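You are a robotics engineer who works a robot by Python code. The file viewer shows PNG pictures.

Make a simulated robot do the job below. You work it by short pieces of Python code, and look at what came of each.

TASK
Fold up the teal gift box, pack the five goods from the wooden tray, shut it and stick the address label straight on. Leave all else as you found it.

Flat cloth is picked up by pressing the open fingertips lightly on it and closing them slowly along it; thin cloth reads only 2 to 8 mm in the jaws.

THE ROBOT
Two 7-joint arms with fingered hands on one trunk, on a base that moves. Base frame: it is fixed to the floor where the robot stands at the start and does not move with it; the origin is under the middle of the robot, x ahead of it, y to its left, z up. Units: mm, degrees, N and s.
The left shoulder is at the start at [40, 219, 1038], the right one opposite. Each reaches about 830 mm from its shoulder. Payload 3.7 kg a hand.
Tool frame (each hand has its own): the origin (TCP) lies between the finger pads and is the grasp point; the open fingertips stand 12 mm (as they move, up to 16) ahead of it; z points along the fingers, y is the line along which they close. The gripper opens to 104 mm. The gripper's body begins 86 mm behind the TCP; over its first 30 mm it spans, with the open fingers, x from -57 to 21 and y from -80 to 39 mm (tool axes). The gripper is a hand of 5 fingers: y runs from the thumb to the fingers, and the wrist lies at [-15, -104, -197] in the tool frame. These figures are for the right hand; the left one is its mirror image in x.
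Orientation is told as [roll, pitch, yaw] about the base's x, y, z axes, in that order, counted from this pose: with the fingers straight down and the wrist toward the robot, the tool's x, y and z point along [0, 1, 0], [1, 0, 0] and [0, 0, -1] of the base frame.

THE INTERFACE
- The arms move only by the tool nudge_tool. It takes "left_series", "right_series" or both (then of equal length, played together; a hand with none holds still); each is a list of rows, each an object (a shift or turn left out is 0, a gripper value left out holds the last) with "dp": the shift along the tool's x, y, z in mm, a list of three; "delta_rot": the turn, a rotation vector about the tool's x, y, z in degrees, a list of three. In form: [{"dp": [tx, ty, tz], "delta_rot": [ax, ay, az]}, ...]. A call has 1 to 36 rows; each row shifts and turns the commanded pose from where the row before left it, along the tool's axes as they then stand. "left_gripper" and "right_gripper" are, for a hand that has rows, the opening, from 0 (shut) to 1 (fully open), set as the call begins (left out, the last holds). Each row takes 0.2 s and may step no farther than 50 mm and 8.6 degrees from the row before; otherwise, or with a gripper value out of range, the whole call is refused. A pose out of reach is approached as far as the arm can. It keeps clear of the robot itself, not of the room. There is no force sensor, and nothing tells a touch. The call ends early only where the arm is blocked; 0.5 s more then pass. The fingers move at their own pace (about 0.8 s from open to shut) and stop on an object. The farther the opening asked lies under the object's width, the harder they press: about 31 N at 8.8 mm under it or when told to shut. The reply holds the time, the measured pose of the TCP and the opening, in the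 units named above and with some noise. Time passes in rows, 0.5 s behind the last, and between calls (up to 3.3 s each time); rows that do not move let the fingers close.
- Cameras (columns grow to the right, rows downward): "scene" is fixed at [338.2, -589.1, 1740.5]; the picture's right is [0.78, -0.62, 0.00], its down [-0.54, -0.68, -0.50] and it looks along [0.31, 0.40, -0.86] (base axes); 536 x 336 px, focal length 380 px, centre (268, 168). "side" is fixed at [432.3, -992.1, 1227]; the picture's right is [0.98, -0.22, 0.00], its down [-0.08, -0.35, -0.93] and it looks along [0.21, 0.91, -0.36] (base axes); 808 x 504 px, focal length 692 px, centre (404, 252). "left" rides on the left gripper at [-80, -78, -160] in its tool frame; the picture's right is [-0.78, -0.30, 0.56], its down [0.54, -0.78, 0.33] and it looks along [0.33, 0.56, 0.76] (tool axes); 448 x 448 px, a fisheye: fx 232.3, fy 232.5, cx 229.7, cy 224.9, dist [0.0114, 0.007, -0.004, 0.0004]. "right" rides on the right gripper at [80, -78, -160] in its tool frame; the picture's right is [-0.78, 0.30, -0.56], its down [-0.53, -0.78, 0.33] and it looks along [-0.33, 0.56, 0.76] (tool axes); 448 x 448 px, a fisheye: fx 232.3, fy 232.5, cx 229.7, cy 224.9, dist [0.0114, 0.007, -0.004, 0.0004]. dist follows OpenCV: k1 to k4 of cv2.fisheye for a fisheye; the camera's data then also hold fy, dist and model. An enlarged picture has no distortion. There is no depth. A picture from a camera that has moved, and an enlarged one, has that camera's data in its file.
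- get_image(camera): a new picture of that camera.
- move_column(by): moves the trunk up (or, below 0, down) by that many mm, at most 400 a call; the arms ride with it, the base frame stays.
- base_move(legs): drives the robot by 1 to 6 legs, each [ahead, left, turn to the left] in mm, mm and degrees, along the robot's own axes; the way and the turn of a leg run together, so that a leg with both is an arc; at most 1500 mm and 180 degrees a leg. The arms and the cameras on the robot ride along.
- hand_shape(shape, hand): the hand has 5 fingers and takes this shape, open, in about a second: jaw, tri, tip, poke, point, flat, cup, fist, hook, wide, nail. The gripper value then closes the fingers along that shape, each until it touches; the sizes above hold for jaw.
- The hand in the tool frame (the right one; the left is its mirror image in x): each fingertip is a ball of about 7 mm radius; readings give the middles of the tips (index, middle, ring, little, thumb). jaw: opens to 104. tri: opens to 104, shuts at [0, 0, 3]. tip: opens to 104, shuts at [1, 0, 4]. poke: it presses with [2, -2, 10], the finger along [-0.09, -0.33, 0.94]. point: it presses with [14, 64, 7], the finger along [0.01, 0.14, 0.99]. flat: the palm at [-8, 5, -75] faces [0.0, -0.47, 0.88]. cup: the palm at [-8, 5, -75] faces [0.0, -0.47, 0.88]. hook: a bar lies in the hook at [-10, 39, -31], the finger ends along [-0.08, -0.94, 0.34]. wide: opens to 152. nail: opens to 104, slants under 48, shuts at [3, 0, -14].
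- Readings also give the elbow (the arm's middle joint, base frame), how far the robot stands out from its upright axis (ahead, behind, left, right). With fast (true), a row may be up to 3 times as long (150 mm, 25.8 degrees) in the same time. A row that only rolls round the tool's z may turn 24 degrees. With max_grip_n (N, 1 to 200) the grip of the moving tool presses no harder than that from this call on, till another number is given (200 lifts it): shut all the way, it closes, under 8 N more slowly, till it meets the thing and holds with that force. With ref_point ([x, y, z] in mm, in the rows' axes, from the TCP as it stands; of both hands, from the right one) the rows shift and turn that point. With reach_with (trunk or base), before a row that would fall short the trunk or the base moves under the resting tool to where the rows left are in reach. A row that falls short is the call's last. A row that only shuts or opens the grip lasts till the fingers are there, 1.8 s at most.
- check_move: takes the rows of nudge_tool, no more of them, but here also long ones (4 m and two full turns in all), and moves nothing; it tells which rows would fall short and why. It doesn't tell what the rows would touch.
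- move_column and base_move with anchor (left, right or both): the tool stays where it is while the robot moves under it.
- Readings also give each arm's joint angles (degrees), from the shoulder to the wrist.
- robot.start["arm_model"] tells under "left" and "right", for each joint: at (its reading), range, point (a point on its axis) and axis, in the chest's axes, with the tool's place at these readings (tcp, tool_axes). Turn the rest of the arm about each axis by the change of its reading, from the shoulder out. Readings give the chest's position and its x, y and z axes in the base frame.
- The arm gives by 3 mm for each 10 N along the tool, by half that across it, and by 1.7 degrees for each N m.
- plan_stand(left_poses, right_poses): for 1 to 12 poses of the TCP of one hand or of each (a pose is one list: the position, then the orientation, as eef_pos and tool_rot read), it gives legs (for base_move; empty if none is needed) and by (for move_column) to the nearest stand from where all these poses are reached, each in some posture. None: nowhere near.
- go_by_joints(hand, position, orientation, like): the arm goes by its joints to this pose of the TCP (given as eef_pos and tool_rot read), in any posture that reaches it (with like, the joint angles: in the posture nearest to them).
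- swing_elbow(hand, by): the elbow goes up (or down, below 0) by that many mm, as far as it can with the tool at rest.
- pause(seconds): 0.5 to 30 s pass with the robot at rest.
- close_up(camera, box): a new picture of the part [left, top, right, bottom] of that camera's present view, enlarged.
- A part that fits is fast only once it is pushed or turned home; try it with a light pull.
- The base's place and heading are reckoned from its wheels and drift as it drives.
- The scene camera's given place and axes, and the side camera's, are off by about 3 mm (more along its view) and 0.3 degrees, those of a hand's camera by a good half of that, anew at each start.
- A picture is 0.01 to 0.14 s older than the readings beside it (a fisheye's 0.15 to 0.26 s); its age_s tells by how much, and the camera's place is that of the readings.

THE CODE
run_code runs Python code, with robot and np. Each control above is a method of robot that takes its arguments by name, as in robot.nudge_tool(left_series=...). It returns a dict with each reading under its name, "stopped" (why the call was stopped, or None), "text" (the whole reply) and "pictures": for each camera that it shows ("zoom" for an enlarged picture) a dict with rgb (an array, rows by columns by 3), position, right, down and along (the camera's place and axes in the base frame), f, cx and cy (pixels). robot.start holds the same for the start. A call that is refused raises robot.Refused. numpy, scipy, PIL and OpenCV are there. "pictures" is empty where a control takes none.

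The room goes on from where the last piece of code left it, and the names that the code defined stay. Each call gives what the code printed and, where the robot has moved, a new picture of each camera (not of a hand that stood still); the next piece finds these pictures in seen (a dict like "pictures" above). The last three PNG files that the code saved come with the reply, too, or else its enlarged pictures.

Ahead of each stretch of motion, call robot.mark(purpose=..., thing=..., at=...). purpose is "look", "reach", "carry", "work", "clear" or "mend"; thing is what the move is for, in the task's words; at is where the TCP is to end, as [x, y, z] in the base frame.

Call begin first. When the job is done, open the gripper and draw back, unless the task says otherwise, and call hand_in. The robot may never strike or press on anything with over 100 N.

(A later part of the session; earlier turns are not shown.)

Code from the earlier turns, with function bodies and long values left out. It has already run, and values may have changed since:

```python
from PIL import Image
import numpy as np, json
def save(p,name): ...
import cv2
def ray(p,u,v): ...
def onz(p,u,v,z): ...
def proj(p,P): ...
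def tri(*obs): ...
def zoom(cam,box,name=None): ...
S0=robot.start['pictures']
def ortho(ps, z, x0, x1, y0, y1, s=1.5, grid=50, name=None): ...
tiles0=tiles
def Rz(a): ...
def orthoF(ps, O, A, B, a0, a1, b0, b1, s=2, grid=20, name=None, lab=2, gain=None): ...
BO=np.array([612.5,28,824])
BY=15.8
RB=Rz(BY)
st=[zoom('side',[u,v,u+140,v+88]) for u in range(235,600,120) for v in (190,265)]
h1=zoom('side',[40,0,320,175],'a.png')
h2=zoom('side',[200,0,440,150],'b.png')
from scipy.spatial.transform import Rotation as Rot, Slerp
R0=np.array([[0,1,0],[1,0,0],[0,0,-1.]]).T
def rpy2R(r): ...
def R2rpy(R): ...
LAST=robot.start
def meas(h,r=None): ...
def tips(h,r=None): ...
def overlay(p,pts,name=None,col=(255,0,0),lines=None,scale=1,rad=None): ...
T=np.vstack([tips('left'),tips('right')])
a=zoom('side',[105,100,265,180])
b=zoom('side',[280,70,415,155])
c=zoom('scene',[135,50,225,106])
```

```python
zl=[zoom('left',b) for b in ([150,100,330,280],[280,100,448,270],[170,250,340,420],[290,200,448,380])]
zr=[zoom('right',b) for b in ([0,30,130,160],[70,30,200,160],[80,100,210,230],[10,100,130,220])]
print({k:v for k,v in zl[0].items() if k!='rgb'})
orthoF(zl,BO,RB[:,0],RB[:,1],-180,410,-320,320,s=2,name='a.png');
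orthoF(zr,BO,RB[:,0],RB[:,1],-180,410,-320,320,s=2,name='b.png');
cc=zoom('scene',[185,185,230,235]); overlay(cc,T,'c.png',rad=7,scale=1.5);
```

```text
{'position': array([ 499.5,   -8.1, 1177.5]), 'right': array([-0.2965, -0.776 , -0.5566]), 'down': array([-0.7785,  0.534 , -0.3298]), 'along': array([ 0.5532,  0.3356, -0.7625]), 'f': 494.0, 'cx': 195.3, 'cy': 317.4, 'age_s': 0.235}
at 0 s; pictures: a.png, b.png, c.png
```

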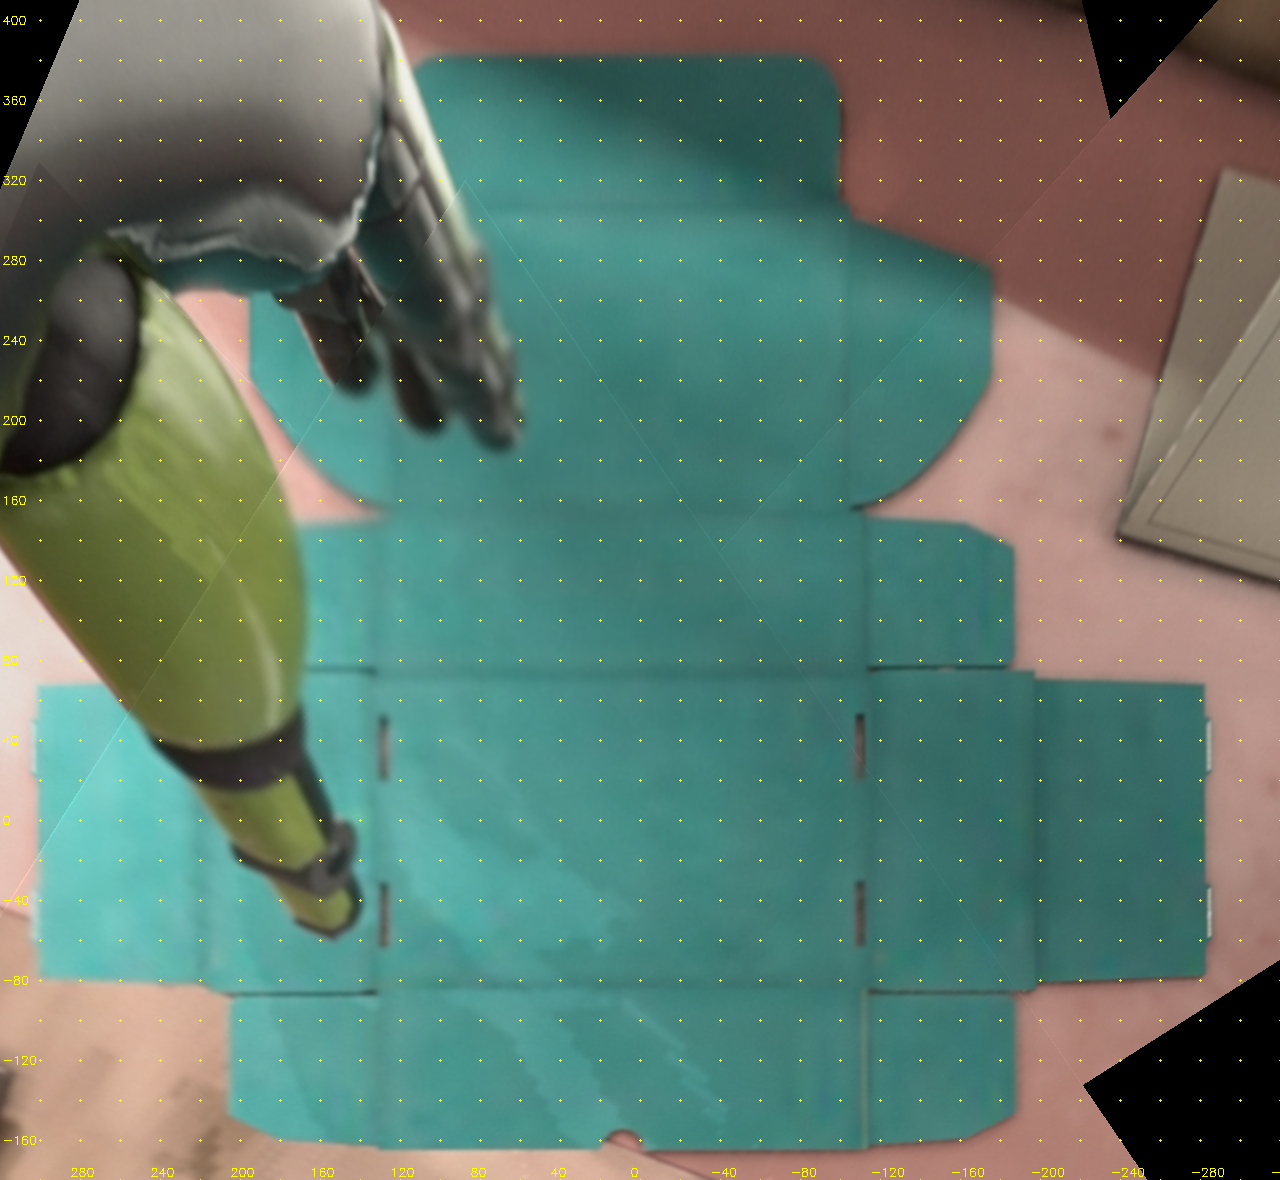

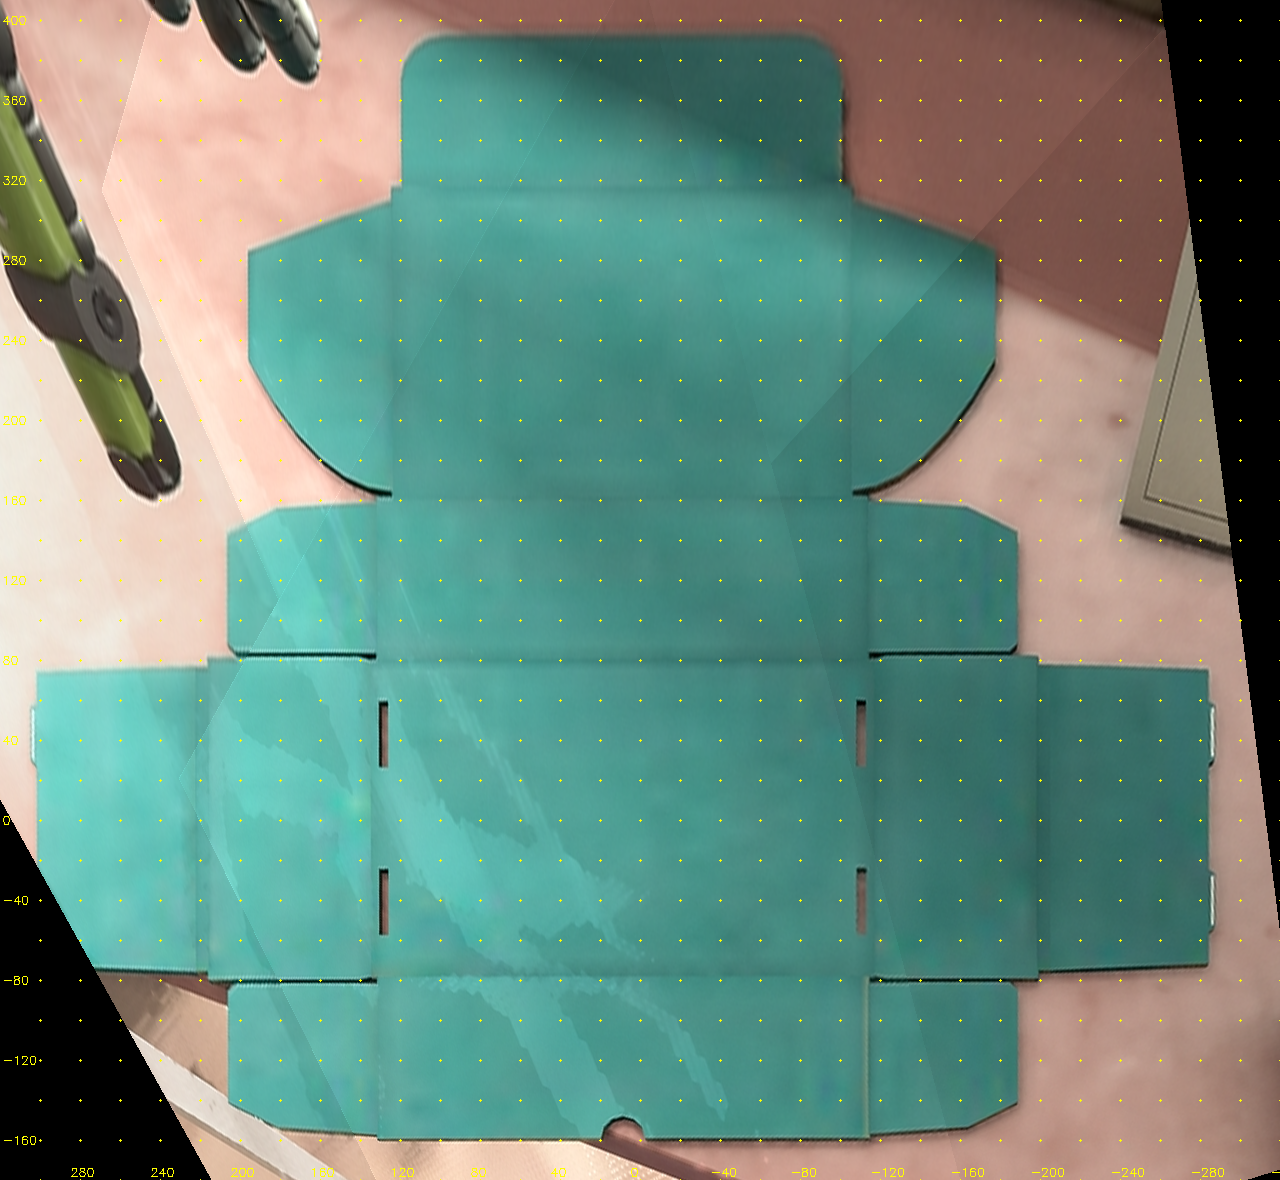

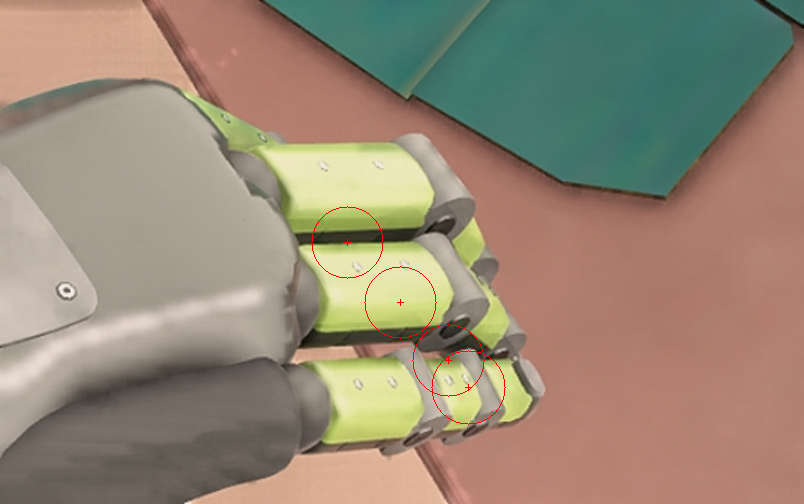

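```python
from scipy.optimize import least_squares
F={1:dict(scene=(405,736),side=(399.5,744),left=(384,747),right=(383.5,734)),
2:dict(scene=(405,903),side=(398,910),left=(384,914),right=(384,902)),
3:dict(scene=(879,735),side=(876.5,745),left=(860,747),right=(861,734)),
4:dict(scene=(879,902),side=(875.5,910),left=(860.5,914),right=(861.5,902)),
5:dict(scene=(1223,673),side=(1222,684),left=(1204,684),right=(1208,670)),
6:dict(scene=(1223,964),left=(1204,976),right=(1208,964)),
7:dict(scene=(63,966),side=(51,971),left=(39,977)),
8:dict(side=(55,682),left=(39,686),right=(37,673)),
9:dict(scene=(1012,257),left=(992,269),right=(995,251)),
10:dict(scene=(271,257),side=(271,268),right=(249,251)),
11:dict(scene=(644,1117),side=(637,1124),left=(623,1130),right=(623,1117)),
12:dict(scene=(413,193),side=(415,206),right=(392,187)),
13:dict(scene=(870,193),left=(852,205),right=(853,187))}
cams=['scene','side','left','right']
OBS=[]
for k,d in F.items():
    for cam,(c_,r_) in d.items():
        P=BO+RB@np.array([410-r_/2,320-c_/2,0]); o=np.array(S0[cam]['position']); OBS.append((k,cam,(P-o)/np.linalg.norm(P-o)))
TL,TR=tips('left'),tips('right')
KN=[('scene',ray(c,243/1.5,428/1.5)[1],TL[4]),('scene',ray(c,612/1.5,246/1.5)[1],TL[0]),('scene',ray(cc,508/1.5,388/1.5)[1],TR[3]),
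    ('side',ray(a,86,343)[1],TR[4]),('side',ray(b,158,388)[1],TL[4]),('side',ray(b,606,382)[1],TL[0])]
keys=list(F)
def resid(x):
    out=[];C={}
    for i,cam in enumerate(cams):
        dp=x[6*i:6*i+3];dr=x[6*i+3:6*i+6];C[cam]=(np.array(S0[cam]['position'])+dp,Rot.from_rotvec(np.radians(dr)).as_matrix())
        s=1 if i<2 else .7
        out+=list(dp/(2.5*s))+list(dr/(0.25*(s if i<2 else .9)))
    z=x[24]
    for k,cam,d in OBS:
        j=keys.index(k);P=np.array([x[25+2*j],x[26+2*j],z]);o,R=C[cam]
        out+=list(np.cross(R@d,P-o)/0.5)
    for cam,d,P in KN:
        o,R=C[cam];out+=list(np.cross(R@d,P-o)/1.0)
    return np.array(out)
x0=np.zeros(25+2*len(keys));x0[24]=824
for j,k in enumerate(keys):
    c_,r_=list(F[k].values())[0];x0[25+2*j:27+2*j]=(BO+RB@np.array([410-r_/2,320-c_/2,0]))[:2]
sol=least_squares(resid,x0);x=sol.x
cov=np.linalg.inv(sol.jac.T@sol.jac)
print(x[:24].reshape(4,6).round(2),'z',x[24],np.sqrt(cov[24,24]),sol.cost)
PT={k:x[25+2*j:27+2*j] for j,k in enumerate(keys)}
cen=(PT[1]+PT[2]+PT[3]+PT[4])/4; dv=(PT[7]+PT[8]-PT[5]-PT[6]); yaw=np.degrees(np.arctan2(-dv[0],dv[1]));print(cen,yaw)
for k in keys: print(k,(Rz(yaw)[:2,:2].T@(PT[k]-cen)).round(1))
CAL={cam:x[6*i:6*i+6].copy() for i,cam in enumerate(cams)}
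```

```text
[[-2.79  1.64  2.15  0.17  0.16  0.03]
 [-1.55  1.14  1.26 -0.04 -0.22  0.05]
 [ 2.91 -0.33 -0.31 -0.06 -0.09 -0.01]
 [-1.06 -1.81 -1.04 -0.01  0.11  0.01]] z 823.0019776398021 0.954980154360062 10.56600683847438
[608.76663151  34.56221191] 15.877319369342308
1 [ 41.9 119.3]
2 [-41.8 119.3]
3 [  41.8 -119.3]
4 [ -41.9 -119.3]
5 [  73.  -292.2]
6 [ -73.3 -292. ]
7 [-73. 292.]
8 [ 72.7 292. ]
9 [ 281.6 -186.2]
10 [282.5 186. ]
11 [-149.6   -0.4]
12 [314.3 114.5]
13 [ 313.7 -115.5]
at 0 s; pictures: none, as the robot has not moved
```

```python
def fix(p,cam):
    if p.get('_fixed') or cam not in ('scene','side'): return p
    q=dict(p);d=CAL[cam];R=Rot.from_rotvec(np.radians(d[3:])).as_matrix()
    q['position']=np.array(p['position'])+d[:3]
    for k in('right','down','along'): q[k]=R@np.array(p[k])
    q['_fixed']=True;return q
def zoom(cam,box,name=None):
    p=fix(robot.close_up(camera=cam,box=[int(b) for b in box])['pictures']['zoom'],cam)
    if name: save(p,name)
    return p
def onplane(p,u,v,O,n):
    o,d=ray(p,u,v); return o+d*np.dot(np.array(O)-o,n)/np.dot(d,n)
pL,RL=meas('left');pR,RR=meas('right')
H2=fix(h2,'side');H1=fix(h1,'side')
for nm,(u,v),xt in [('iMCP',(548,275),-10),('iPIP',(582,370),-8),('iDIP',(599,421),-7),('itip',(610,448),-6),('mPIP',(618,352),10),('mDIP',(622,413),10),('tbase',(420,245),-5),('tMCP',(390,338),-3),('tIP',(368,413),-3),('ttip',(357,456),0),('back1',(410,138),10),('back2',(490,190),10),('back3',(562,255),10),('under1',(345,225),10),('under2',(450,262),-10),('under3',(520,288),-10),('ringA',(388,88),15),('ringB',(288,175),15),('wrist',(180,25),-25)]:
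    P=onplane(H2,u,v,pL+RL[:,0]*xt,RL[:,0]);print(nm,(RL.T@(P-pL)).round(0))
for nm,(u,v),xt in [('lMCP',(445,215),-45),('lPIP',(508,322),-48),('lDIP',(546,373),-48),('rPIP',(566,327),-34),('mPIP',(598,322),-17),('heel',(150,120),-20),('heel2',(230,172),-20),('ringA',(80,75),-15)]:
    P=onplane(H1,u,v,pR+RR[:,0]*xt,RR[:,0]);print(nm,(RR.T@(P-pR)).round(0))
tiles0=[fix(t,'scene') for t in tiles0]
BO=np.array([608.8,34.6,823.]);BY=15.88;RB=Rz(BY)
orthoF([fix(S0['scene'],'scene')]+tiles0,[0,0,820],[1,0,0],[0,1,0],380,1100,-700,720,s=.9,grid=50,lab=1,name='a.png');
```

```text
iMCP [-10.  29. -78.]
iPIP [ -8.  44. -35.]
iDIP [ -7.  52. -11.]
itip [-6. 57.  2.]
mPIP [ 10.  64. -40.]
mDIP [ 10.  66. -11.]
tbase [ -5. -28. -92.]
tMCP [ -3. -42. -51.]
tIP [ -3. -54. -18.]
ttip [  0. -59.   2.]
back1 [  10.  -29. -136.]
back2 [  10.    6. -113.]
back3 [ 10.  39. -84.]
under1 [ 10. -59. -99.]
under2 [-10. -15. -85.]
under3 [-10.  16. -72.]
ringA [  15.  -37. -157.]
ringB [  15.  -83. -120.]
wrist [ -25. -126. -184.]
lMCP [-45.  21. -81.]
lPIP [-48.  37. -48.]
lDIP [-48.  47. -31.]
rPIP [-34.  55. -44.]
mPIP [-17.  65. -42.]
heel [ -20.  -66. -109.]
heel2 [-20. -45. -93.]
ringA [ -15.  -85. -122.]
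at 0 s; pictures: a.png
```

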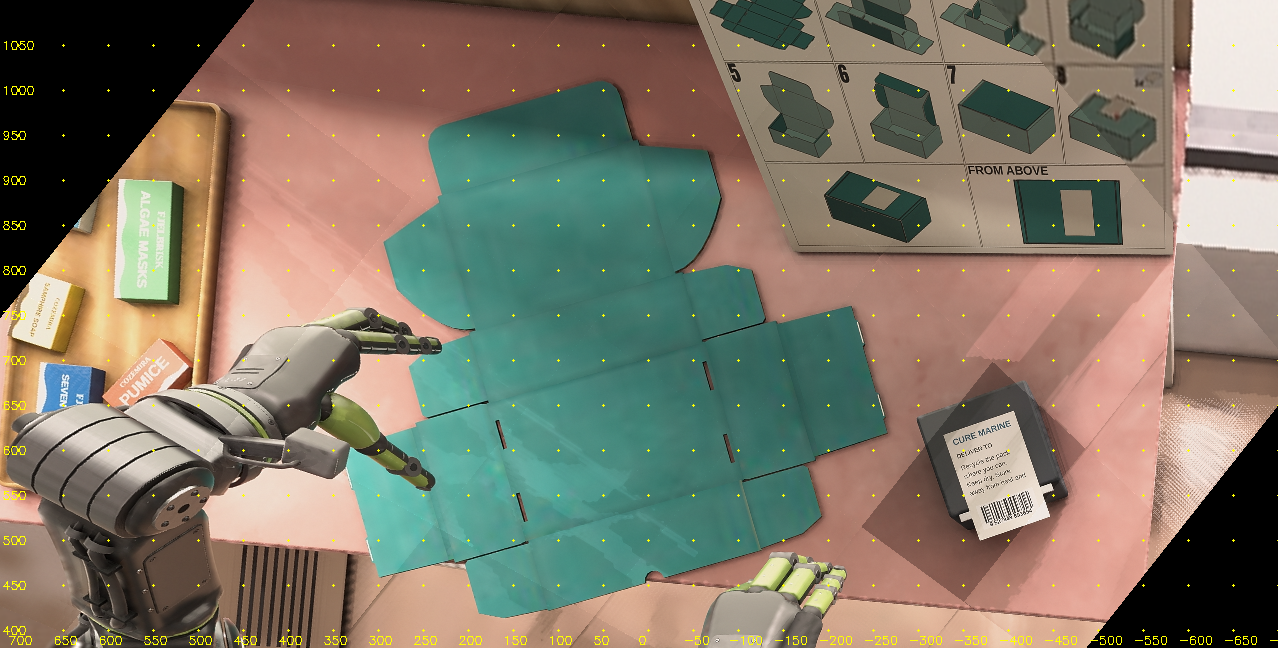

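```python
q1=zoom('scene',[0,160,280,336],'a.png')
q2=zoom('right',[0,230,220,448],'b.png')
q3=zoom('side',[0,60,400,504],'c.png')
for uv in [(178,300),(150,262),(120,250)]:
    print([onz(fix(S0['scene'],'scene'),*uv,z).round() for z in (150,250,350)])
for uv in [(78,345),(60,300),(20,280)]:
    print([onz(S0['right'],*uv,z).round() for z in (150,250,350)])
print(onz(S0['right'],155,309,0))
```

```text
[array([ 242., -110.,  150.]), array([ 248., -140.,  250.]), array([ 254., -170.,  350.])]
[array([230.,  97., 150.]), array([237.,  54., 250.]), array([244.,  11., 350.])]
[array([155., 224., 150.]), array([166., 173., 250.]), array([178., 122., 350.])]
[array([ 131., -222.,  150.]), array([ 145., -220.,  250.]), array([ 160., -218.,  350.])]
[array([264., -69., 150.]), array([266., -81., 250.]), array([269., -93., 350.])]
[array([236., 130., 150.]), array([241., 100., 250.]), array([246.,  69., 350.])]
[ 459.99613874 -506.71056929    0.        ]
at 0 s; pictures: a.png, b.png, c.png
```

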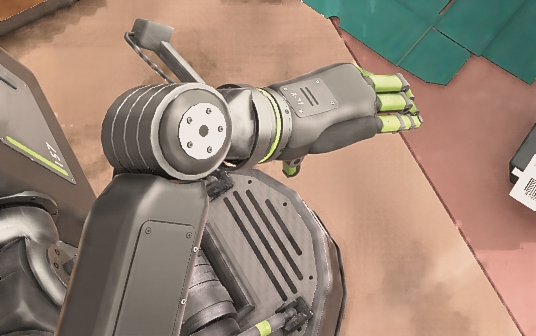

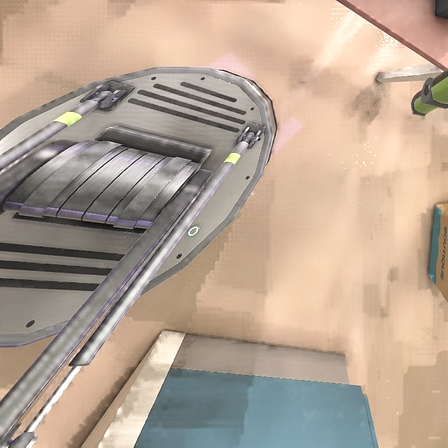

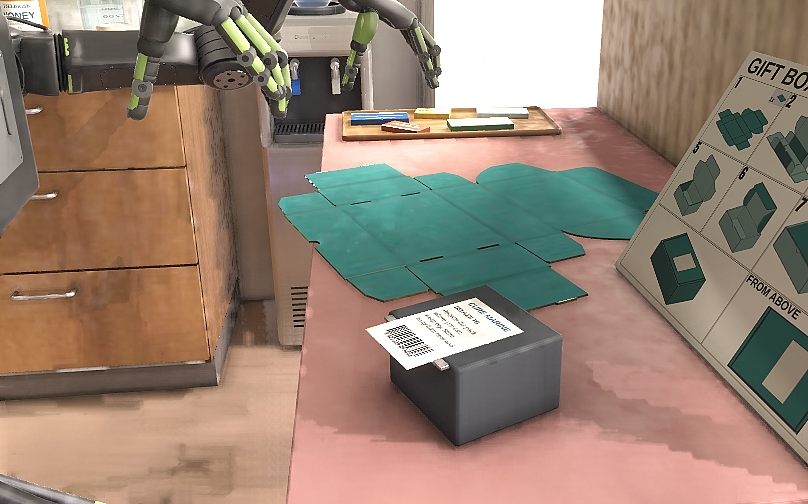

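```python
AM=robot.start['arm_model']
def rv(ax,a):
    ax=np.asarray(ax,float);ax=ax/np.linalg.norm(ax);K=np.array([[0,-ax[2],ax[1]],[ax[2],0,-ax[0]],[-ax[1],ax[0],0]]);a=np.radians(a)
    return np.eye(3)+np.sin(a)*K+(1-np.cos(a))*K@K
def fk(h,q,full=False):
    m=AM[h];R=np.eye(3);t=np.zeros(3);pts=[];axs=[]
    for i in range(7):
        p=np.array(m['point'][i]);a=np.array(m['axis'][i]);pts.append(R@p+t);axs.append(R@a)
        Ri=rv(a,q[i]-m['at'][i]);t=R@(p-Ri@p)+t;R=R@Ri
    P=R@np.array(m['tcp'])+t;Rt=R@np.array(m['tool_axes']).T
    return (P,Rt,np.array(pts),np.array(axs)) if full else (P,Rt)
def ik(h,P,R,q0,chest,it=60,center=0.02):
    # chest=(pos,yaw)
    C=Rz(chest[1]);P=C.T@(np.array(P)-chest[0]);R=C.T@R
    lo,hi=np.array(AM[h]['range']).T;q=np.array(q0,float);mid=(lo+hi)/2
    for k in range(it):
        p,r,pts,axs=fk(h,q,True)
        e=np.r_[P-p,200*Rot.from_matrix(R@r.T).as_rotvec()]
        J=np.vstack([np.cross(axs,p-pts).T,200*axs.T])
        Ji=J.T@np.linalg.inv(J@J.T+25*np.eye(6))
        g=-((q-mid)/(hi-lo)*2)**5*(center*10 if k<it-10 else 0)
        dq=Ji@e+(np.eye(7)-Ji@J)@g
        dq*=min(1,0.3/max(np.abs(dq).max(),1e-9))
        q=np.clip(q+np.degrees(dq),lo,hi)
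        if k>15 and np.linalg.norm(e)<.3 and np.abs(dq).max()<2e-3:break
    p,r,pts,axs=fk(h,q,True)
    err=np.linalg.norm(np.r_[P-p,200*Rot.from_matrix(R@r.T).as_rotvec()])
    return q,err,pts@C.T+chest[0]
for h in('left','right'):
    p,r,pts,axs=fk(h,AM[h]['at'],True)
    print(np.linalg.norm(pts[3]-pts[1]),np.linalg.norm(pts[5]-pts[3]))
    print([ (e,np.linalg.norm(fk(h,[0,0,0,e,0,0,0],True)[2][5]-fk(h,[0,0,0,e,0,0,0],True)[2][1]).round()) for e in (2,10,20,30,60,90,120,144)])
    print(fk(h,[0,0,0,0,0,0,0],True)[2].round())
def B(u,v,w=0): return BO+RB@np.array([u,v,w],float)
def Rtool(yaw=0,tilt=0,side=0,box=True):
    # yaw of tool y from box u; tilt>0 leans tool z toward tool y's heading; side>0 leans tool z toward heading's left
    return Rz((BY if box else 0)+yaw)@rv([0,1,0],-tilt)@rv([1,0,0],side)@R0
print(Rtool(0,30,0,False).round(2))
def chk(h,P,R):
    p0,r0=meas(h)
    row={'dp':list(r0.T@(np.array(P)-p0)),'delta_rot':list(np.degrees(Rot.from_matrix(r0.T@R).as_rotvec()))}
    return robot.check_move(**{h+'_series':[row]})
r=chk('left',B(-150,80,10),Rtool(0,30));print(r.keys());print(r['text'])
r=chk('right',B(10,-50,10),Rtool(45,0));print(r['text'])
```

```text
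317.73024722238836 293.47200888670795
[(2, np.float64(610.0)), (10, np.float64(611.0)), (20, np.float64(608.0)), (30, np.float64(599.0)), (60, np.float64(548.0)), (90, np.float64(460.0)), (120, np.float64(340.0)), (144, np.float64(228.0))]
[[  39.  152.    0.]
 [  39.  220.    0.]
 [  39.  220.  -95.]
 [  59.  220. -317.]
 [  39.  220. -410.]
 [  39.  220. -610.]
 [  40.  220. -665.]]
317.8307411186023 293.44254974355715
[(2, np.float64(611.0)), (10, np.float64(611.0)), (20, np.float64(608.0)), (30, np.float64(600.0)), (60, np.float64(548.0)), (90, np.float64(460.0)), (120, np.float64(340.0)), (144, np.float64(228.0))]
[[  39. -149.    1.]
 [  39. -218.    1.]
 [  39. -218.  -94.]
 [  59. -218. -316.]
 [  39. -218. -410.]
 [  39. -219. -609.]
 [  39. -219. -664.]]
[[ 0.    0.87  0.5 ]
 [ 1.    0.    0.  ]
 [ 0.    0.5  -0.87]]
dict_keys(['stopped', 'text', 'every row is in reach', 'left fingertips at the last pose, as now bent (base frame)', 'pictures'])
every row is in reach
left fingertips at the last pose, as now bent (base frame): [[493.0, 80.0, 860.0], [490.0, 97.0, 860.0], [484.0, 113.0, 864.0], [468.0, 124.0, 879.0], [393.0, 58.0, 803.0]]
right hand would fall short: row 1 (row 1: joint 1, 2, 7 at its end (1 is at the shoulder); short by 123.0 mm and 17.0 degrees; another posture of the arm reaches the last pose; with reach_with the robot looks for a place from which the rows are in reach)
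right fingertips at the last pose, as now bent (base frame): [[654.0, 43.0, 830.0], [669.0, 36.0, 830.0], [684.0, 28.0, 834.0], [696.0, 19.0, 853.0], [602.0, -62.0, 832.0]]
at 0 s; pictures: scene, side
```

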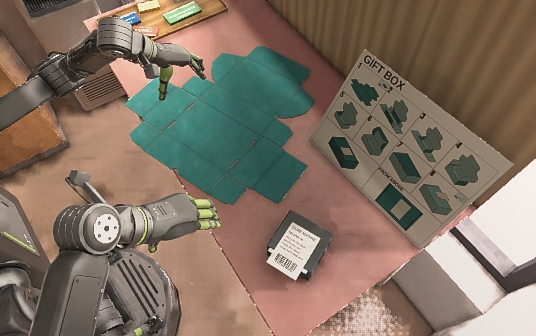

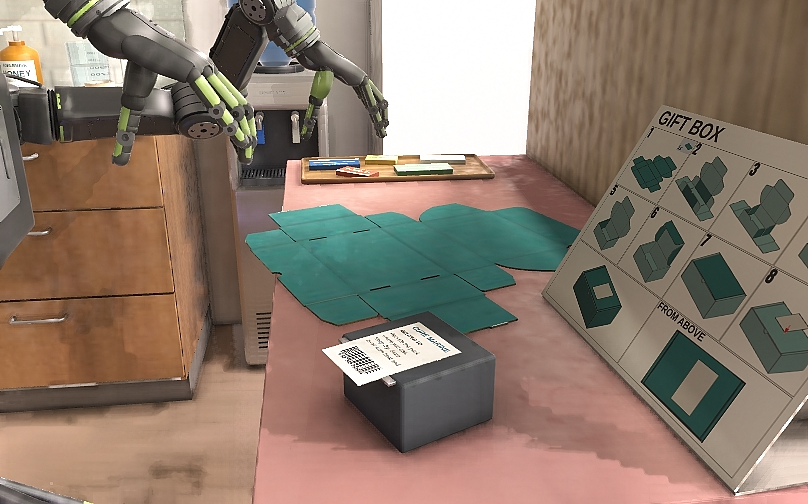

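```python
KL={'front0':(B(-140,70,15),Rtool(-15,30)),'front1':(B(-40,70,85),Rtool(-15,20)),
 'dustnail':(B(215,160,15),Rtool(120,-25)),'dust2':(B(225,135,45),Rtool(110,-70)),
 'backup':(B(60,135,160),Rtool(0,0,-75)),'bear':(B(40,170,60),Rtool(0,0,-55)),
 'sidenail':(B(0,275,12),Rtool(-90,20)),'sideup':(B(0,110,165),Rtool(-90,20)),'sidepinch':(B(0,120,25),Rtool(-90,0)),'hold':(B(0,70,10),Rtool(-30,0))}
KR={'hold':(B(20,-80,10),Rtool(20,0)),'bear':(B(40,-170,60),Rtool(0,0,55)),
 'sidenail':(B(0,-275,12),Rtool(90,20)),'sideup':(B(0,-110,165),Rtool(90,20)),'sidepinch':(B(0,-120,25),Rtool(90,0))}
def chain(h,K,chest,q0,pr=False):
    q=np.array(q0,float);lo,hi=np.array(AM[h]['range']).T;worst=0;mm=1e9
    p0,r0=fk(h,q);C=Rz(chest[1]);p0=C@p0+chest[0];r0=C@r0
    for k,(P,R) in K.items():
        d=Rot.from_matrix(R@r0.T).as_rotvec()
        for s in np.linspace(0,1,5)[1:]:
            q,e,pts=ik(h,p0+(P-p0)*s,Rot.from_rotvec(d*s).as_matrix()@r0,q,chest,it=30)
        p0,r0=P,R
        m=np.minimum(q-lo,hi-q).min();worst=max(worst,e);mm=min(mm,m)
        if pr:print(h,k,q.round(),'err',round(e,1),'elbow',pts[3].round(),'wrist',pts[5].round())
    return round(worst),round(mm)
qL0=AM['left']['at'];qR0=np.array(AM['right']['at']);qR1=qR0+[0,0,0,0,180,0,180];qR1[5]*=-1
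for st in [(150,-60,10,0),(200,-40,10,0),(200,-40,10,100),(220,-60,16,60),(220,0,0,60)]:
    ch=(np.array([st[0],st[1],1037+st[3]]),st[2])
    print(st,chain('left',KL,ch,qL0),chain('right',KR,ch,qR0),chain('right',KR,ch,qR1))
ch=(np.array([200,-40,1037+60]),10)
chain('left',KL,ch,qL0,True);chain('right',KR,ch,qR0,True);chain('right',KR,ch,qR1,True)
```

```text
(150, -60, 10, 0) (960, 0) (419, 0) (76, 0)
(200, -40, 10, 0) (93, 0) (62, 0) (22, 0)
(200, -40, 10, 100) (15, 0) (60, 0) (58, 0)
(220, -60, 16, 60) (71, 0) (33, 0) (0, 0)
(220, 0, 0, 60) (101, 0) (92, 0) (47, 0)
left front0 [  15.   31.  -87.  144.  -50. -100.   61.] err 53.3 elbow [247. 340. 825.] wrist [279.  64. 920.]
left front1 [  10.   -4.  -34.  144.  -20. -105.   11.] err 28.7 elbow [278. 163. 790.] wrist [ 404.   96. 1047.]
left dustnail [  67.  -19.   32.   49.  -50. -111.  112.] err 0.0 elbow [497. 143. 993.] wrist [ 769.  229. 1061.]
left dust2 [  53.  -10.   29.   72.    4. -112.  104.] err 0.0 elbow [465. 184. 922.] wrist [ 688.  338. 1034.]
left backup [ 12.  38.  -0. 123.  75. -52.  59.] err 0.0 elbow [237. 388. 856.] wrist [ 476.  339. 1020.]
left bear [  2.  49.  -4. 124.  68. -50.  53.] err 0.0 elbow [188. 423. 888.] wrist [454. 344. 984.]
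left sidenail [ 14.  57.  -7.  99. 113. -82. -70.] err 0.0 elbow [214. 455. 932.] wrist [503. 462. 985.]
left sideup [ 53.  48. -33. 113. 107. -75. -30.] err 0.0 elbow [343. 442. 979.] wrist [ 548.  304. 1138.]
left sidepinch [ 57.  50. -59. 113.  91. -70. -30.] err 0.0 elbow [345. 445. 989.] wrist [ 562.  254. 1045.]
left hold [ 63.  41. -75. 128.  40. -80.  59.] err 0.0 elbow [389. 413. 986.] wrist [ 492.  142. 1030.]
right hold [ -66.  147.   48.  121. -133.   43.  -93.] err 15.3 elbow [ 556. -361. 1198.] wrist [ 578. -117. 1037.]
right bear [ -55.  132.   15.  109. -107.  -25.  -92.] err 0.0 elbow [ 502. -443. 1206.] wrist [ 640. -310.  984.]
right sidenail [ -63.  143.    5.   78. -153.  -72. -138.] err 0.0 elbow [ 542. -391. 1197.] wrist [ 744. -385.  985.]
right sideup [ -42.  147.   23.   99. -158.  -54. -110.] err 2.8 elbow [ 495. -378. 1288.] wrist [ 699. -229. 1137.]
right sidepinch [ -53.  147.   21.  101. -164.  -35. -109.] err 60.1 elbow [ 529. -372. 1244.] wrist [ 689. -235. 1041.]
right hold [-66. 147.  48. 121.  47. -43.  87.] err 15.4 elbow [ 556. -361. 1198.] wrist [ 578. -117. 1037.]
right bear [-57. 129.  19. 109.  68.  22.  91.] err 0.0 elbow [ 496. -456. 1194.] wrist [ 640. -310.  984.]
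right sidenail [-65. 135.  19.  78.  13.  68.  52.] err 0.0 elbow [ 525. -429. 1176.] wrist [ 744. -385.  985.]
right sideup [-49. 138.  37. 100.   4.  52.  84.] err 0.0 elbow [ 502. -415. 1247.] wrist [ 698. -226. 1138.]
right sidepinch [-61. 146.  37. 101. -21.  36.  97.] err 0.0 elbow [ 544. -372. 1215.] wrist [ 684. -177. 1045.]
at 0 s; pictures: none, as the robot has not moved
```

```python
KL={'front0':(B(-145,75,10),Rtool(-35,15)),'front1':(B(-40,70,85),Rtool(-35,15)),
 'dustnail':(B(205,150,15),Rtool(125,-30)),'dust2':(B(215,125,45),Rtool(120,-70)),
 'backup':(B(60,135,160),Rtool(0,0,-75)),'bear':(B(40,170,60),Rtool(0,0,-55)),
 'sidenail':(B(-20,275,12),Rtool(-90,20)),'sideup':(B(0,110,165),Rtool(-90,20)),'sidepinch':(B(0,120,25),Rtool(-90,0)),'hold':(B(0,70,10),Rtool(-30,0))}
qRn=np.array([63,41,75,128,-40,80,-59.])
for st in [(130,-50,8,60),(150,-50,8,120),(160,-50,12,100),(170,-60,16,120),(180,-60,16,160),(160,-30,16,100),(180,-30,12,120)]:
    ch=(np.array([st[0],st[1],1037+st[3]]),st[2])
    print(st,chain('left',KL,ch,qL0),chain('right',KR,ch,qRn))
ch=(np.array([170,-50,1037+100]),14)
chain('left',KL,ch,qL0,True);chain('right',KR,ch,qRn,True)
```

```text
(130, -50, 8, 60) (1042, 0) (418, 0)
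(150, -50, 8, 120) (4, 0) (440, 0)
(160, -50, 12, 100) (20, 0) (379, 0)
(170, -60, 16, 120) (3, 1) (360, 0)
(180, -60, 16, 160) (0, 6) (385, 0)
(160, -30, 16, 100) (1031, 0) (374, 0)
(180, -30, 12, 120) (11, 0) (380, 0)
left front0 [ 46.  46. -91. 144.  -2. -76.  69.] err 22.8 elbow [267. 421. 974.] wrist [320. 132. 987.]
left front1 [ 57.  44. -71. 136.  29. -71.  55.] err 0.0 elbow [ 307.  422. 1012.] wrist [ 413.  155. 1071.]
left dustnail [ 76.   3. -59.  27.  53. -96. 147.] err 0.0 elbow [ 456.  246. 1070.] wrist [ 749.  228. 1061.]
left dust2 [ 53.  19. -34.  65.  59. -79. 143.] err 0.0 elbow [377. 326. 971.] wrist [ 663.  307. 1034.]
left backup [ 22.  44. -21. 111.  83. -37.  51.] err 0.0 elbow [205. 407. 928.] wrist [ 476.  339. 1020.]
left bear [ 17.  50. -25. 111.  71. -40.  47.] err 0.0 elbow [174. 421. 940.] wrist [454. 344. 984.]
left sidenail [ 24.  51. -20.  90. 109. -82. -76.] err 0.0 elbow [192. 432. 957.] wrist [483. 457. 985.]
left sideup [ 54.  41. -39. 102. 104. -75. -40.] err 0.0 elbow [ 311.  416. 1005.] wrist [ 548.  304. 1138.]
left sidepinch [ 57.  41. -61.  99.  89. -70. -40.] err 0.0 elbow [ 318.  413. 1007.] wrist [ 562.  254. 1045.]
left hold [ 55.  34. -71. 116.  36. -75.  48.] err 0.0 elbow [336. 386. 987.] wrist [ 492.  142. 1030.]
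right hold [  62.   44.  -77.  115. -140.   68. -128.] err 0.0 elbow [ 520. -399. 1027.] wrist [ 574. -110. 1030.]
right bear [  35.   65.  -49.  102.  -74.   27. -156.] err 0.0 elbow [ 421. -502. 1024.] wrist [ 640. -310.  984.]
right sidenail [  46.   34.  -14.   51.  -89.  104. -172.] err 354.8 elbow [ 501. -372.  968.] wrist [ 794. -370.  985.]
right sideup [  47.   24.  -12.   92.  -88.  103. -172.] err 193.0 elbow [ 512. -321.  956.] wrist [ 711. -218. 1145.]
right sidepinch [  52.   38.  -49.   91.  -90.   81. -172.] err 214.5 elbow [ 511. -381.  990.] wrist [ 700. -165. 1051.]
at 0 s; pictures: none, as the robot has not moved
```

```python
qRn=np.array([55,40,-71,116,36,-75,48.])
KR['sidenail']=(B(-15,-275,12),Rtool(90,20))
for st in [(150,-30,5,100),(150,-30,5,140),(165,-40,8,120),(165,-40,8,160),(180,-40,10,150),(180,-60,16,160)]:
    ch=(np.array([st[0],st[1],1037+st[3]]),st[2])
    print(st,chain('left',KL,ch,qRn),chain('right',KR,ch,qRn))
ch=(np.array([165,-40,1037+140]),8)
chain('left',KL,ch,qRn,True);chain('right',KR,ch,qRn,True)
q1,e,_=ik('right',B(20,-80,120),Rtool(20,0),qRn,ch);print(q1.round(),e)
for s in np.linspace(0,1,11):
    p,r,pts,_=fk('right',qR0+(q1-qR0)*s,True);C=Rz(ch[1]);print((C@p+ch[0]).round(),r[:,2].round(1),(C@pts[3]+ch[0]).round())
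```

```text
(150, -30, 5, 100) (32, 0) (0, 18)
(150, -30, 5, 140) (0, 2) (0, 19)
(165, -40, 8, 120) (16, 0) (0, 22)
(165, -40, 8, 160) (0, 4) (0, 22)
(180, -40, 10, 150) (0, 2) (0, 24)
(180, -60, 16, 160) (0, 6) (0, 27)
left front0 [ 20.  47. -74. 143. -12. -71.  60.] err 0.0 elbow [227. 410. 961.] wrist [310. 131. 996.]
left front1 [ 38.  45. -60. 137.  19. -72.  50.] err 0.0 elbow [296. 414. 996.] wrist [ 413.  155. 1071.]
left dustnail [  62.    3.  -22.   38.   17. -103.  143.] err 0.0 elbow [ 456.  235. 1043.] wrist [ 749.  228. 1061.]
left dust2 [ 41.   8.  -2.  69.  34. -89. 131.] err 0.0 elbow [385. 259. 953.] wrist [ 663.  307. 1034.]
left backup [  8.  36.  -5. 112.  79. -43.  43.] err 0.0 elbow [200. 374. 925.] wrist [ 476.  339. 1020.]
left bear [  1.  42.  -9. 111.  68. -42.  40.] err 0.0 elbow [168. 396. 941.] wrist [454. 344. 984.]
left sidenail [  9.  51.  -9.  91. 107. -80. -79.] err 0.0 elbow [191. 432. 981.] wrist [483. 457. 985.]
left sideup [ 42.  45. -32. 107. 100. -72. -41.] err 0.0 elbow [ 308.  423. 1019.] wrist [ 548.  304. 1138.]
left sidepinch [ 46.  45. -55. 102.  84. -67. -40.] err 0.0 elbow [ 320.  419. 1022.] wrist [ 562.  254. 1045.]
left hold [ 42.  37. -63. 117.  28. -75.  46.] err 0.0 elbow [330. 383. 986.] wrist [ 492.  142. 1030.]
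right hold [ 54.  35. -73. 107.  37. -65.  43.] err 0.0 elbow [ 476. -387. 1024.] wrist [ 574. -110. 1030.]
right bear [ 32.  50. -43.  92. 101. -37.  16.] err 0.0 elbow [ 392. -465. 1005.] wrist [ 640. -310.  984.]
right sidenail [ 43.  42. -36.  59. 110. -93. -95.] err 0.0 elbow [ 439. -426. 1011.] wrist [ 729. -389.  985.]
right sideup [ 56.  38. -44.  88. 111. -81. -59.] err 0.0 elbow [ 481. -401. 1046.] wrist [ 699. -226. 1138.]
right sidepinch [ 56.  36. -62.  85.  94. -73. -60.] err 0.0 elbow [ 483. -390. 1038.] wrist [ 685. -177. 1045.]
[ 71.  38. -74. 113.  51. -73.  47.] 0.003952370494599458
[ 565. -263. 1214.] [ 0. -0. -1.] [ 285. -516. 1344.]
[ 567. -217. 1228.] [ 0.   0.6 -0.8] [ 276. -540. 1302.]
[ 583. -193. 1276.] [ 0.1  1.  -0.3] [ 276. -555. 1257.]
[ 616. -205. 1328.] [0.2 0.9 0.4] [ 286. -562. 1212.]
[ 666. -242. 1350.] [0.4 0.5 0.7] [ 305. -560. 1169.]
[ 725. -272. 1323.] [0.7 0.  0.7] [ 332. -549. 1133.]
[ 776. -267. 1255.] [ 0.9 -0.3  0.3] [ 366. -530. 1105.]
[ 799. -219. 1165.] [ 0.9 -0.3 -0.2] [ 403. -504. 1087.]
[ 782. -145. 1075.] [ 0.8 -0.1 -0.6] [ 440. -471. 1080.]
[ 727.  -76. 1000.] [ 0.4  0.  -0.9] [ 476. -434. 1084.]
[650. -37. 943.] [-0.  0. -1.] [ 507. -393. 1098.]
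at 0 s; pictures: none, as the robot has not moved
```

```python
CMD={}
def sync(*hs):
    for h in (hs or ('left','right')): CMD[h]=meas(h)
def took(r,pr=True):
    global LAST
    LAST=r
    if pr:
        print('t',r.get('t'),'stopped',r['stopped'],'base',r.get('robot x, y, heading'),'chest',r.get('chest position'))
        for h in('left','right'):
            p,R=meas(h);s=f"{h} pos {p} box {(RB.T@(p-BO)).round(1)} rot {r[h+'_tool_rot']} w {r[h+'_width']} q {np.round(r[h+'_joint angles'])}"
            if h in CMD: s+=f" err {(RB.T@(p-CMD[h][0])).round(1)} {np.degrees(Rot.from_matrix(R@CMD[h][1].T).magnitude()):.1f}"
            print(s)
    return r
def chest(): return (np.array(LAST['chest position']),LAST['robot x, y, heading'][2])
def seg(p0,R0_,p1,R1,step=35,rot=7.5,n=None):
    d=Rot.from_matrix(R1@R0_.T).as_rotvec()
    n=n or max(1,int(np.ceil(max(np.linalg.norm(p1-p0)/step,np.degrees(np.linalg.norm(d))/rot)-1e-6)))
    return [(p0+(p1-p0)*s,Rot.from_rotvec(d*s).as_matrix()@R0_) for s in np.arange(1,n+1)/n]
def line(h,wps,start=None):
    p,R=start or CMD[h];out=[]
    for w in wps:
        P=np.array(w[0],float);R1=w[1] if w[1] is not None else R
        out+=seg(p,R,P,R1,*(w[2:]));p,R=P,R1
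    return out
def smooth(h,wps,step=35,rot=7.5,start=None,n=None,blend=0.18):
    # rounded path through the way points, evenly paced
    p,R=start or CMD[h];W=[(p,R)]
    for w in wps: W.append((np.array(w[0],float),w[1] if w[1] is not None else W[-1][1]))
    L=[0]
    for a,b in zip(W,W[1:]): L.append(L[-1]+max(np.linalg.norm(b[0]-a[0])/step,np.degrees(Rot.from_matrix(b[1]@a[1].T).magnitude())/rot,1e-3))
    from scipy.interpolate import PchipInterpolator
    f=PchipInterpolator(L,np.array([w[0] for w in W]));sl=Slerp(L,Rot.from_matrix(np.array([w[1] for w in W])))
    N=n or int(np.ceil(L[-1]))
    while True:
        t=np.linspace(0,L[-1],N+1);t[-1]=L[-1];P=f(t)
        if np.linalg.norm(np.diff(P,axis=0),axis=1).max()<49:break
        N+=1
    return [(P[i],sl(t[i]).as_matrix()) for i in range(1,N+1)]
def torows(h,poses,start=None):
    p,R=start or CMD[h];rows=[]
    for P,R1 in poses:
        rows.append({'dp':[float(v) for v in R.T@(P-p)],'delta_rot':[float(v) for v in np.degrees(Rot.from_matrix(R.T@R1).as_rotvec())]});p,R=P,R1
    return rows
def check(left=None,right=None):
    D={h:v for h,v in(('left',left),('right',right)) if v};n=max(len(v) for v in D.values())
    D={h:v+[v[-1]]*(n-len(v)) for h,v in D.items()}
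    idx=sorted(set(np.linspace(0,n-1,min(n,36)).round().astype(int)))
    r=robot.check_move(**{h+'_series':torows(h,[v[i] for i in idx]) for h,v in D.items()})
    print('check',n,'rows:',r['text'].split('fingertips')[0][:600]);return r['every row is in reach'] if 'every row is in reach' in r else False
def go(left=None,right=None,lg=None,rg=None,pr=True,**kw):
    D={h:v for h,v in(('left',left),('right',right)) if v};n=max(len(v) for v in D.values())
    D={h:v+[v[-1]]*(n-len(v)) for h,v in D.items()}
    k=int(np.ceil(n/36));cuts=np.linspace(0,n,k+1).round().astype(int)
    for i0,i1 in zip(cuts,cuts[1:]):
        A={h+'_series':torows(h,v[i0:i1]) for h,v in D.items()}
        if lg is not None:A['left_gripper']=float(lg)
        if rg is not None:A['right_gripper']=float(rg)
        r=robot.nudge_tool(**A,**kw)
        for h,v in D.items():CMD[h]=v[i1-1]
        took(r,pr and (i1==n or bool(r['stopped'])))
        if r['stopped']:
            print(r['text'][:900]);break
    return r
print(tri((fix(S0['scene'],'scene'),366,49),(fix(S0['side'],'side'),662,105)))
ST=np.array([160,-35,0]);SH=6
Pt=B(20,-80,130);Rt=Rtool(20,0)
P0=Rz(-SH)@(Pt-ST)+[1.7,-.5,0];R00=Rz(-SH)@Rt
q1,e,_=ik('right',Pt,Rt,qRn,(ST+[0,0,1182],SH));print(P0,q1,e)
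robot.mark(purpose='reach',thing='teal gift box',at=[float(v) for v in Pt])
took(robot.move_column(by=145))
took(robot.go_by_joints(hand='right',position=[float(v) for v in P0],orientation=[float(v) for v in R2rpy(R00)],like=[float(v) for v in q1]))
```

```text
(array([ 967.5, -168.2, 1085.7]), [1.4, 1.4])
[488.74681104 -53.57548842 953.        ] [ 72.04006101  35.67824089 -74.31657183 110.78218111  52.98122679
 -72.16305968  44.11669172] 0.0035784055652159303
t 2.4 stopped None base [1.7, -0.5, -0.2] chest [2.1, -2.0, 1183.0]
left pos [ 577.2   71.8 1161.5] box [-20.2  44.4 338.5] rot [0.1, 0.2, 0.1] w 103.5 q [  86.   14.  -47.   83.   44. -108.   46.]
right pos [ 367.8 -281.2 1217.2] box [-318.2 -237.8  394.2] rot [0.2, 0.1, -0.1] w 103.8 q [   1.  119.   36.  122.  -72.   75. -132.]
t 7.4 stopped None base [1.7, -0.5, -0.2] chest [4.7, -0.2, 1182.2]
left pos [ 578.2   71.8 1162.7] box [-19.3  44.2 339.7] rot [0.0, 0.2, 0.1] w 103.5 q [  86.   14.  -47.   83.   44. -108.   46.]
right pos [488.9 -53.9 954.3] box [-139.5  -52.3  131.3] rot [0.0, 0.2, 30.0] w 103.8 q [ 71.  35. -72. 111.  52. -74.  44.]
at 7 s; pictures: scene, right, left, side
```

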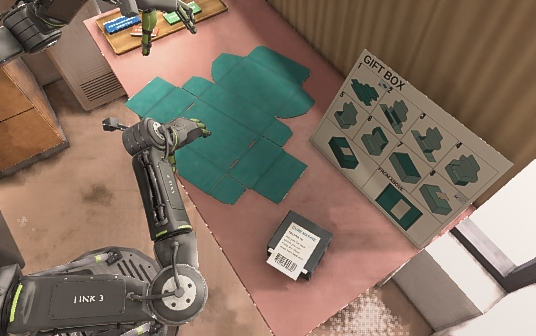

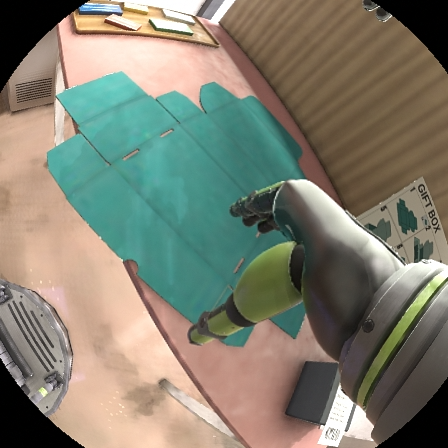

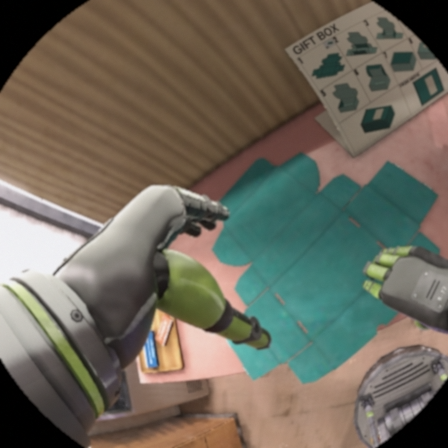

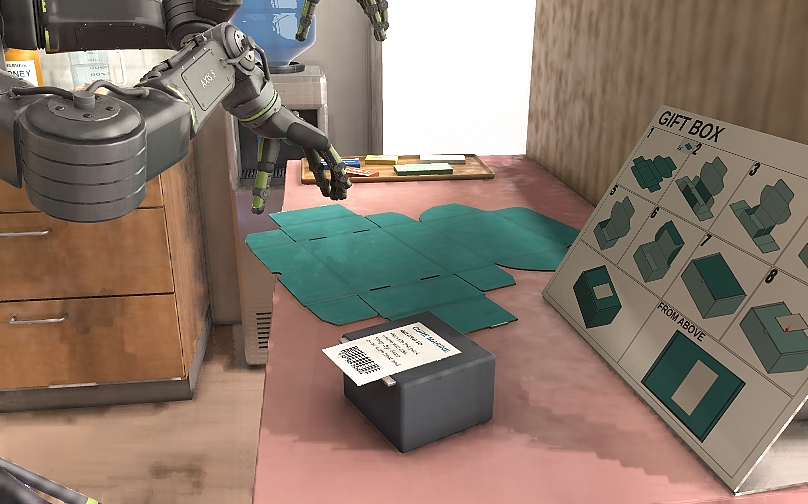

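```python
tray_sc=zoom('scene',[90,0,240,70]); tray_sd=zoom('side',[295,120,505,215])
d=Rz(-3.1+0.2)@np.array([160-1.7,-35+.5,0])
took(robot.base_move(legs=[[float(d[0]),float(d[1]),6.2]]))
took(robot.hand_shape(shape='nail',hand='left'))
print(LAST['left_fingertips'],LAST['stands out'])
sync()
```

```text
t 9.6 stopped None base [161.4, -35.6, 6.5] chest [165.9, -33.1, 1180.9]
left pos [ 728.3  101.8 1164.2] box [133.3  31.9 341.2] rot [0.1, 0.3, 6.6] w 103.5 q [  86.   14.  -47.   83.   44. -108.   46.]
right pos [654.5 -32.3 952.5] box [ 25.7 -76.9 129.5] rot [0.0, 0.0, 36.4] w 103.8 q [ 71.  35. -72. 111.  52. -74.  44.]
t 10.5 stopped None base [161.3, -35.6, 6.5] chest [165.2, -33.5, 1181.6]
left pos [ 727.8  102.1 1164.4] box [132.9  32.4 341.4] rot [0.1, 0.3, 6.6] w 103.5 q [  86.   14.  -47.   83.   44. -108.   46.]
right pos [654.1 -32.3 952.8] box [ 25.3 -76.7 129.8] rot [0.0, 0.0, 36.4] w 103.8 q [ 71.  35. -72. 111.  52. -74.  44.]
[[0.3, 58.8, 2.9], [9.2, -4.0, -43.0], [24.4, -7.9, -51.5], [36.4, -8.3, -56.8], [0.0, -59.3, 1.8]] [645.0, 330.0, 355.0, 457.0]
at 11 s; pictures: scene, right, left, side, 073_zoom.png, 074_zoom.png
```

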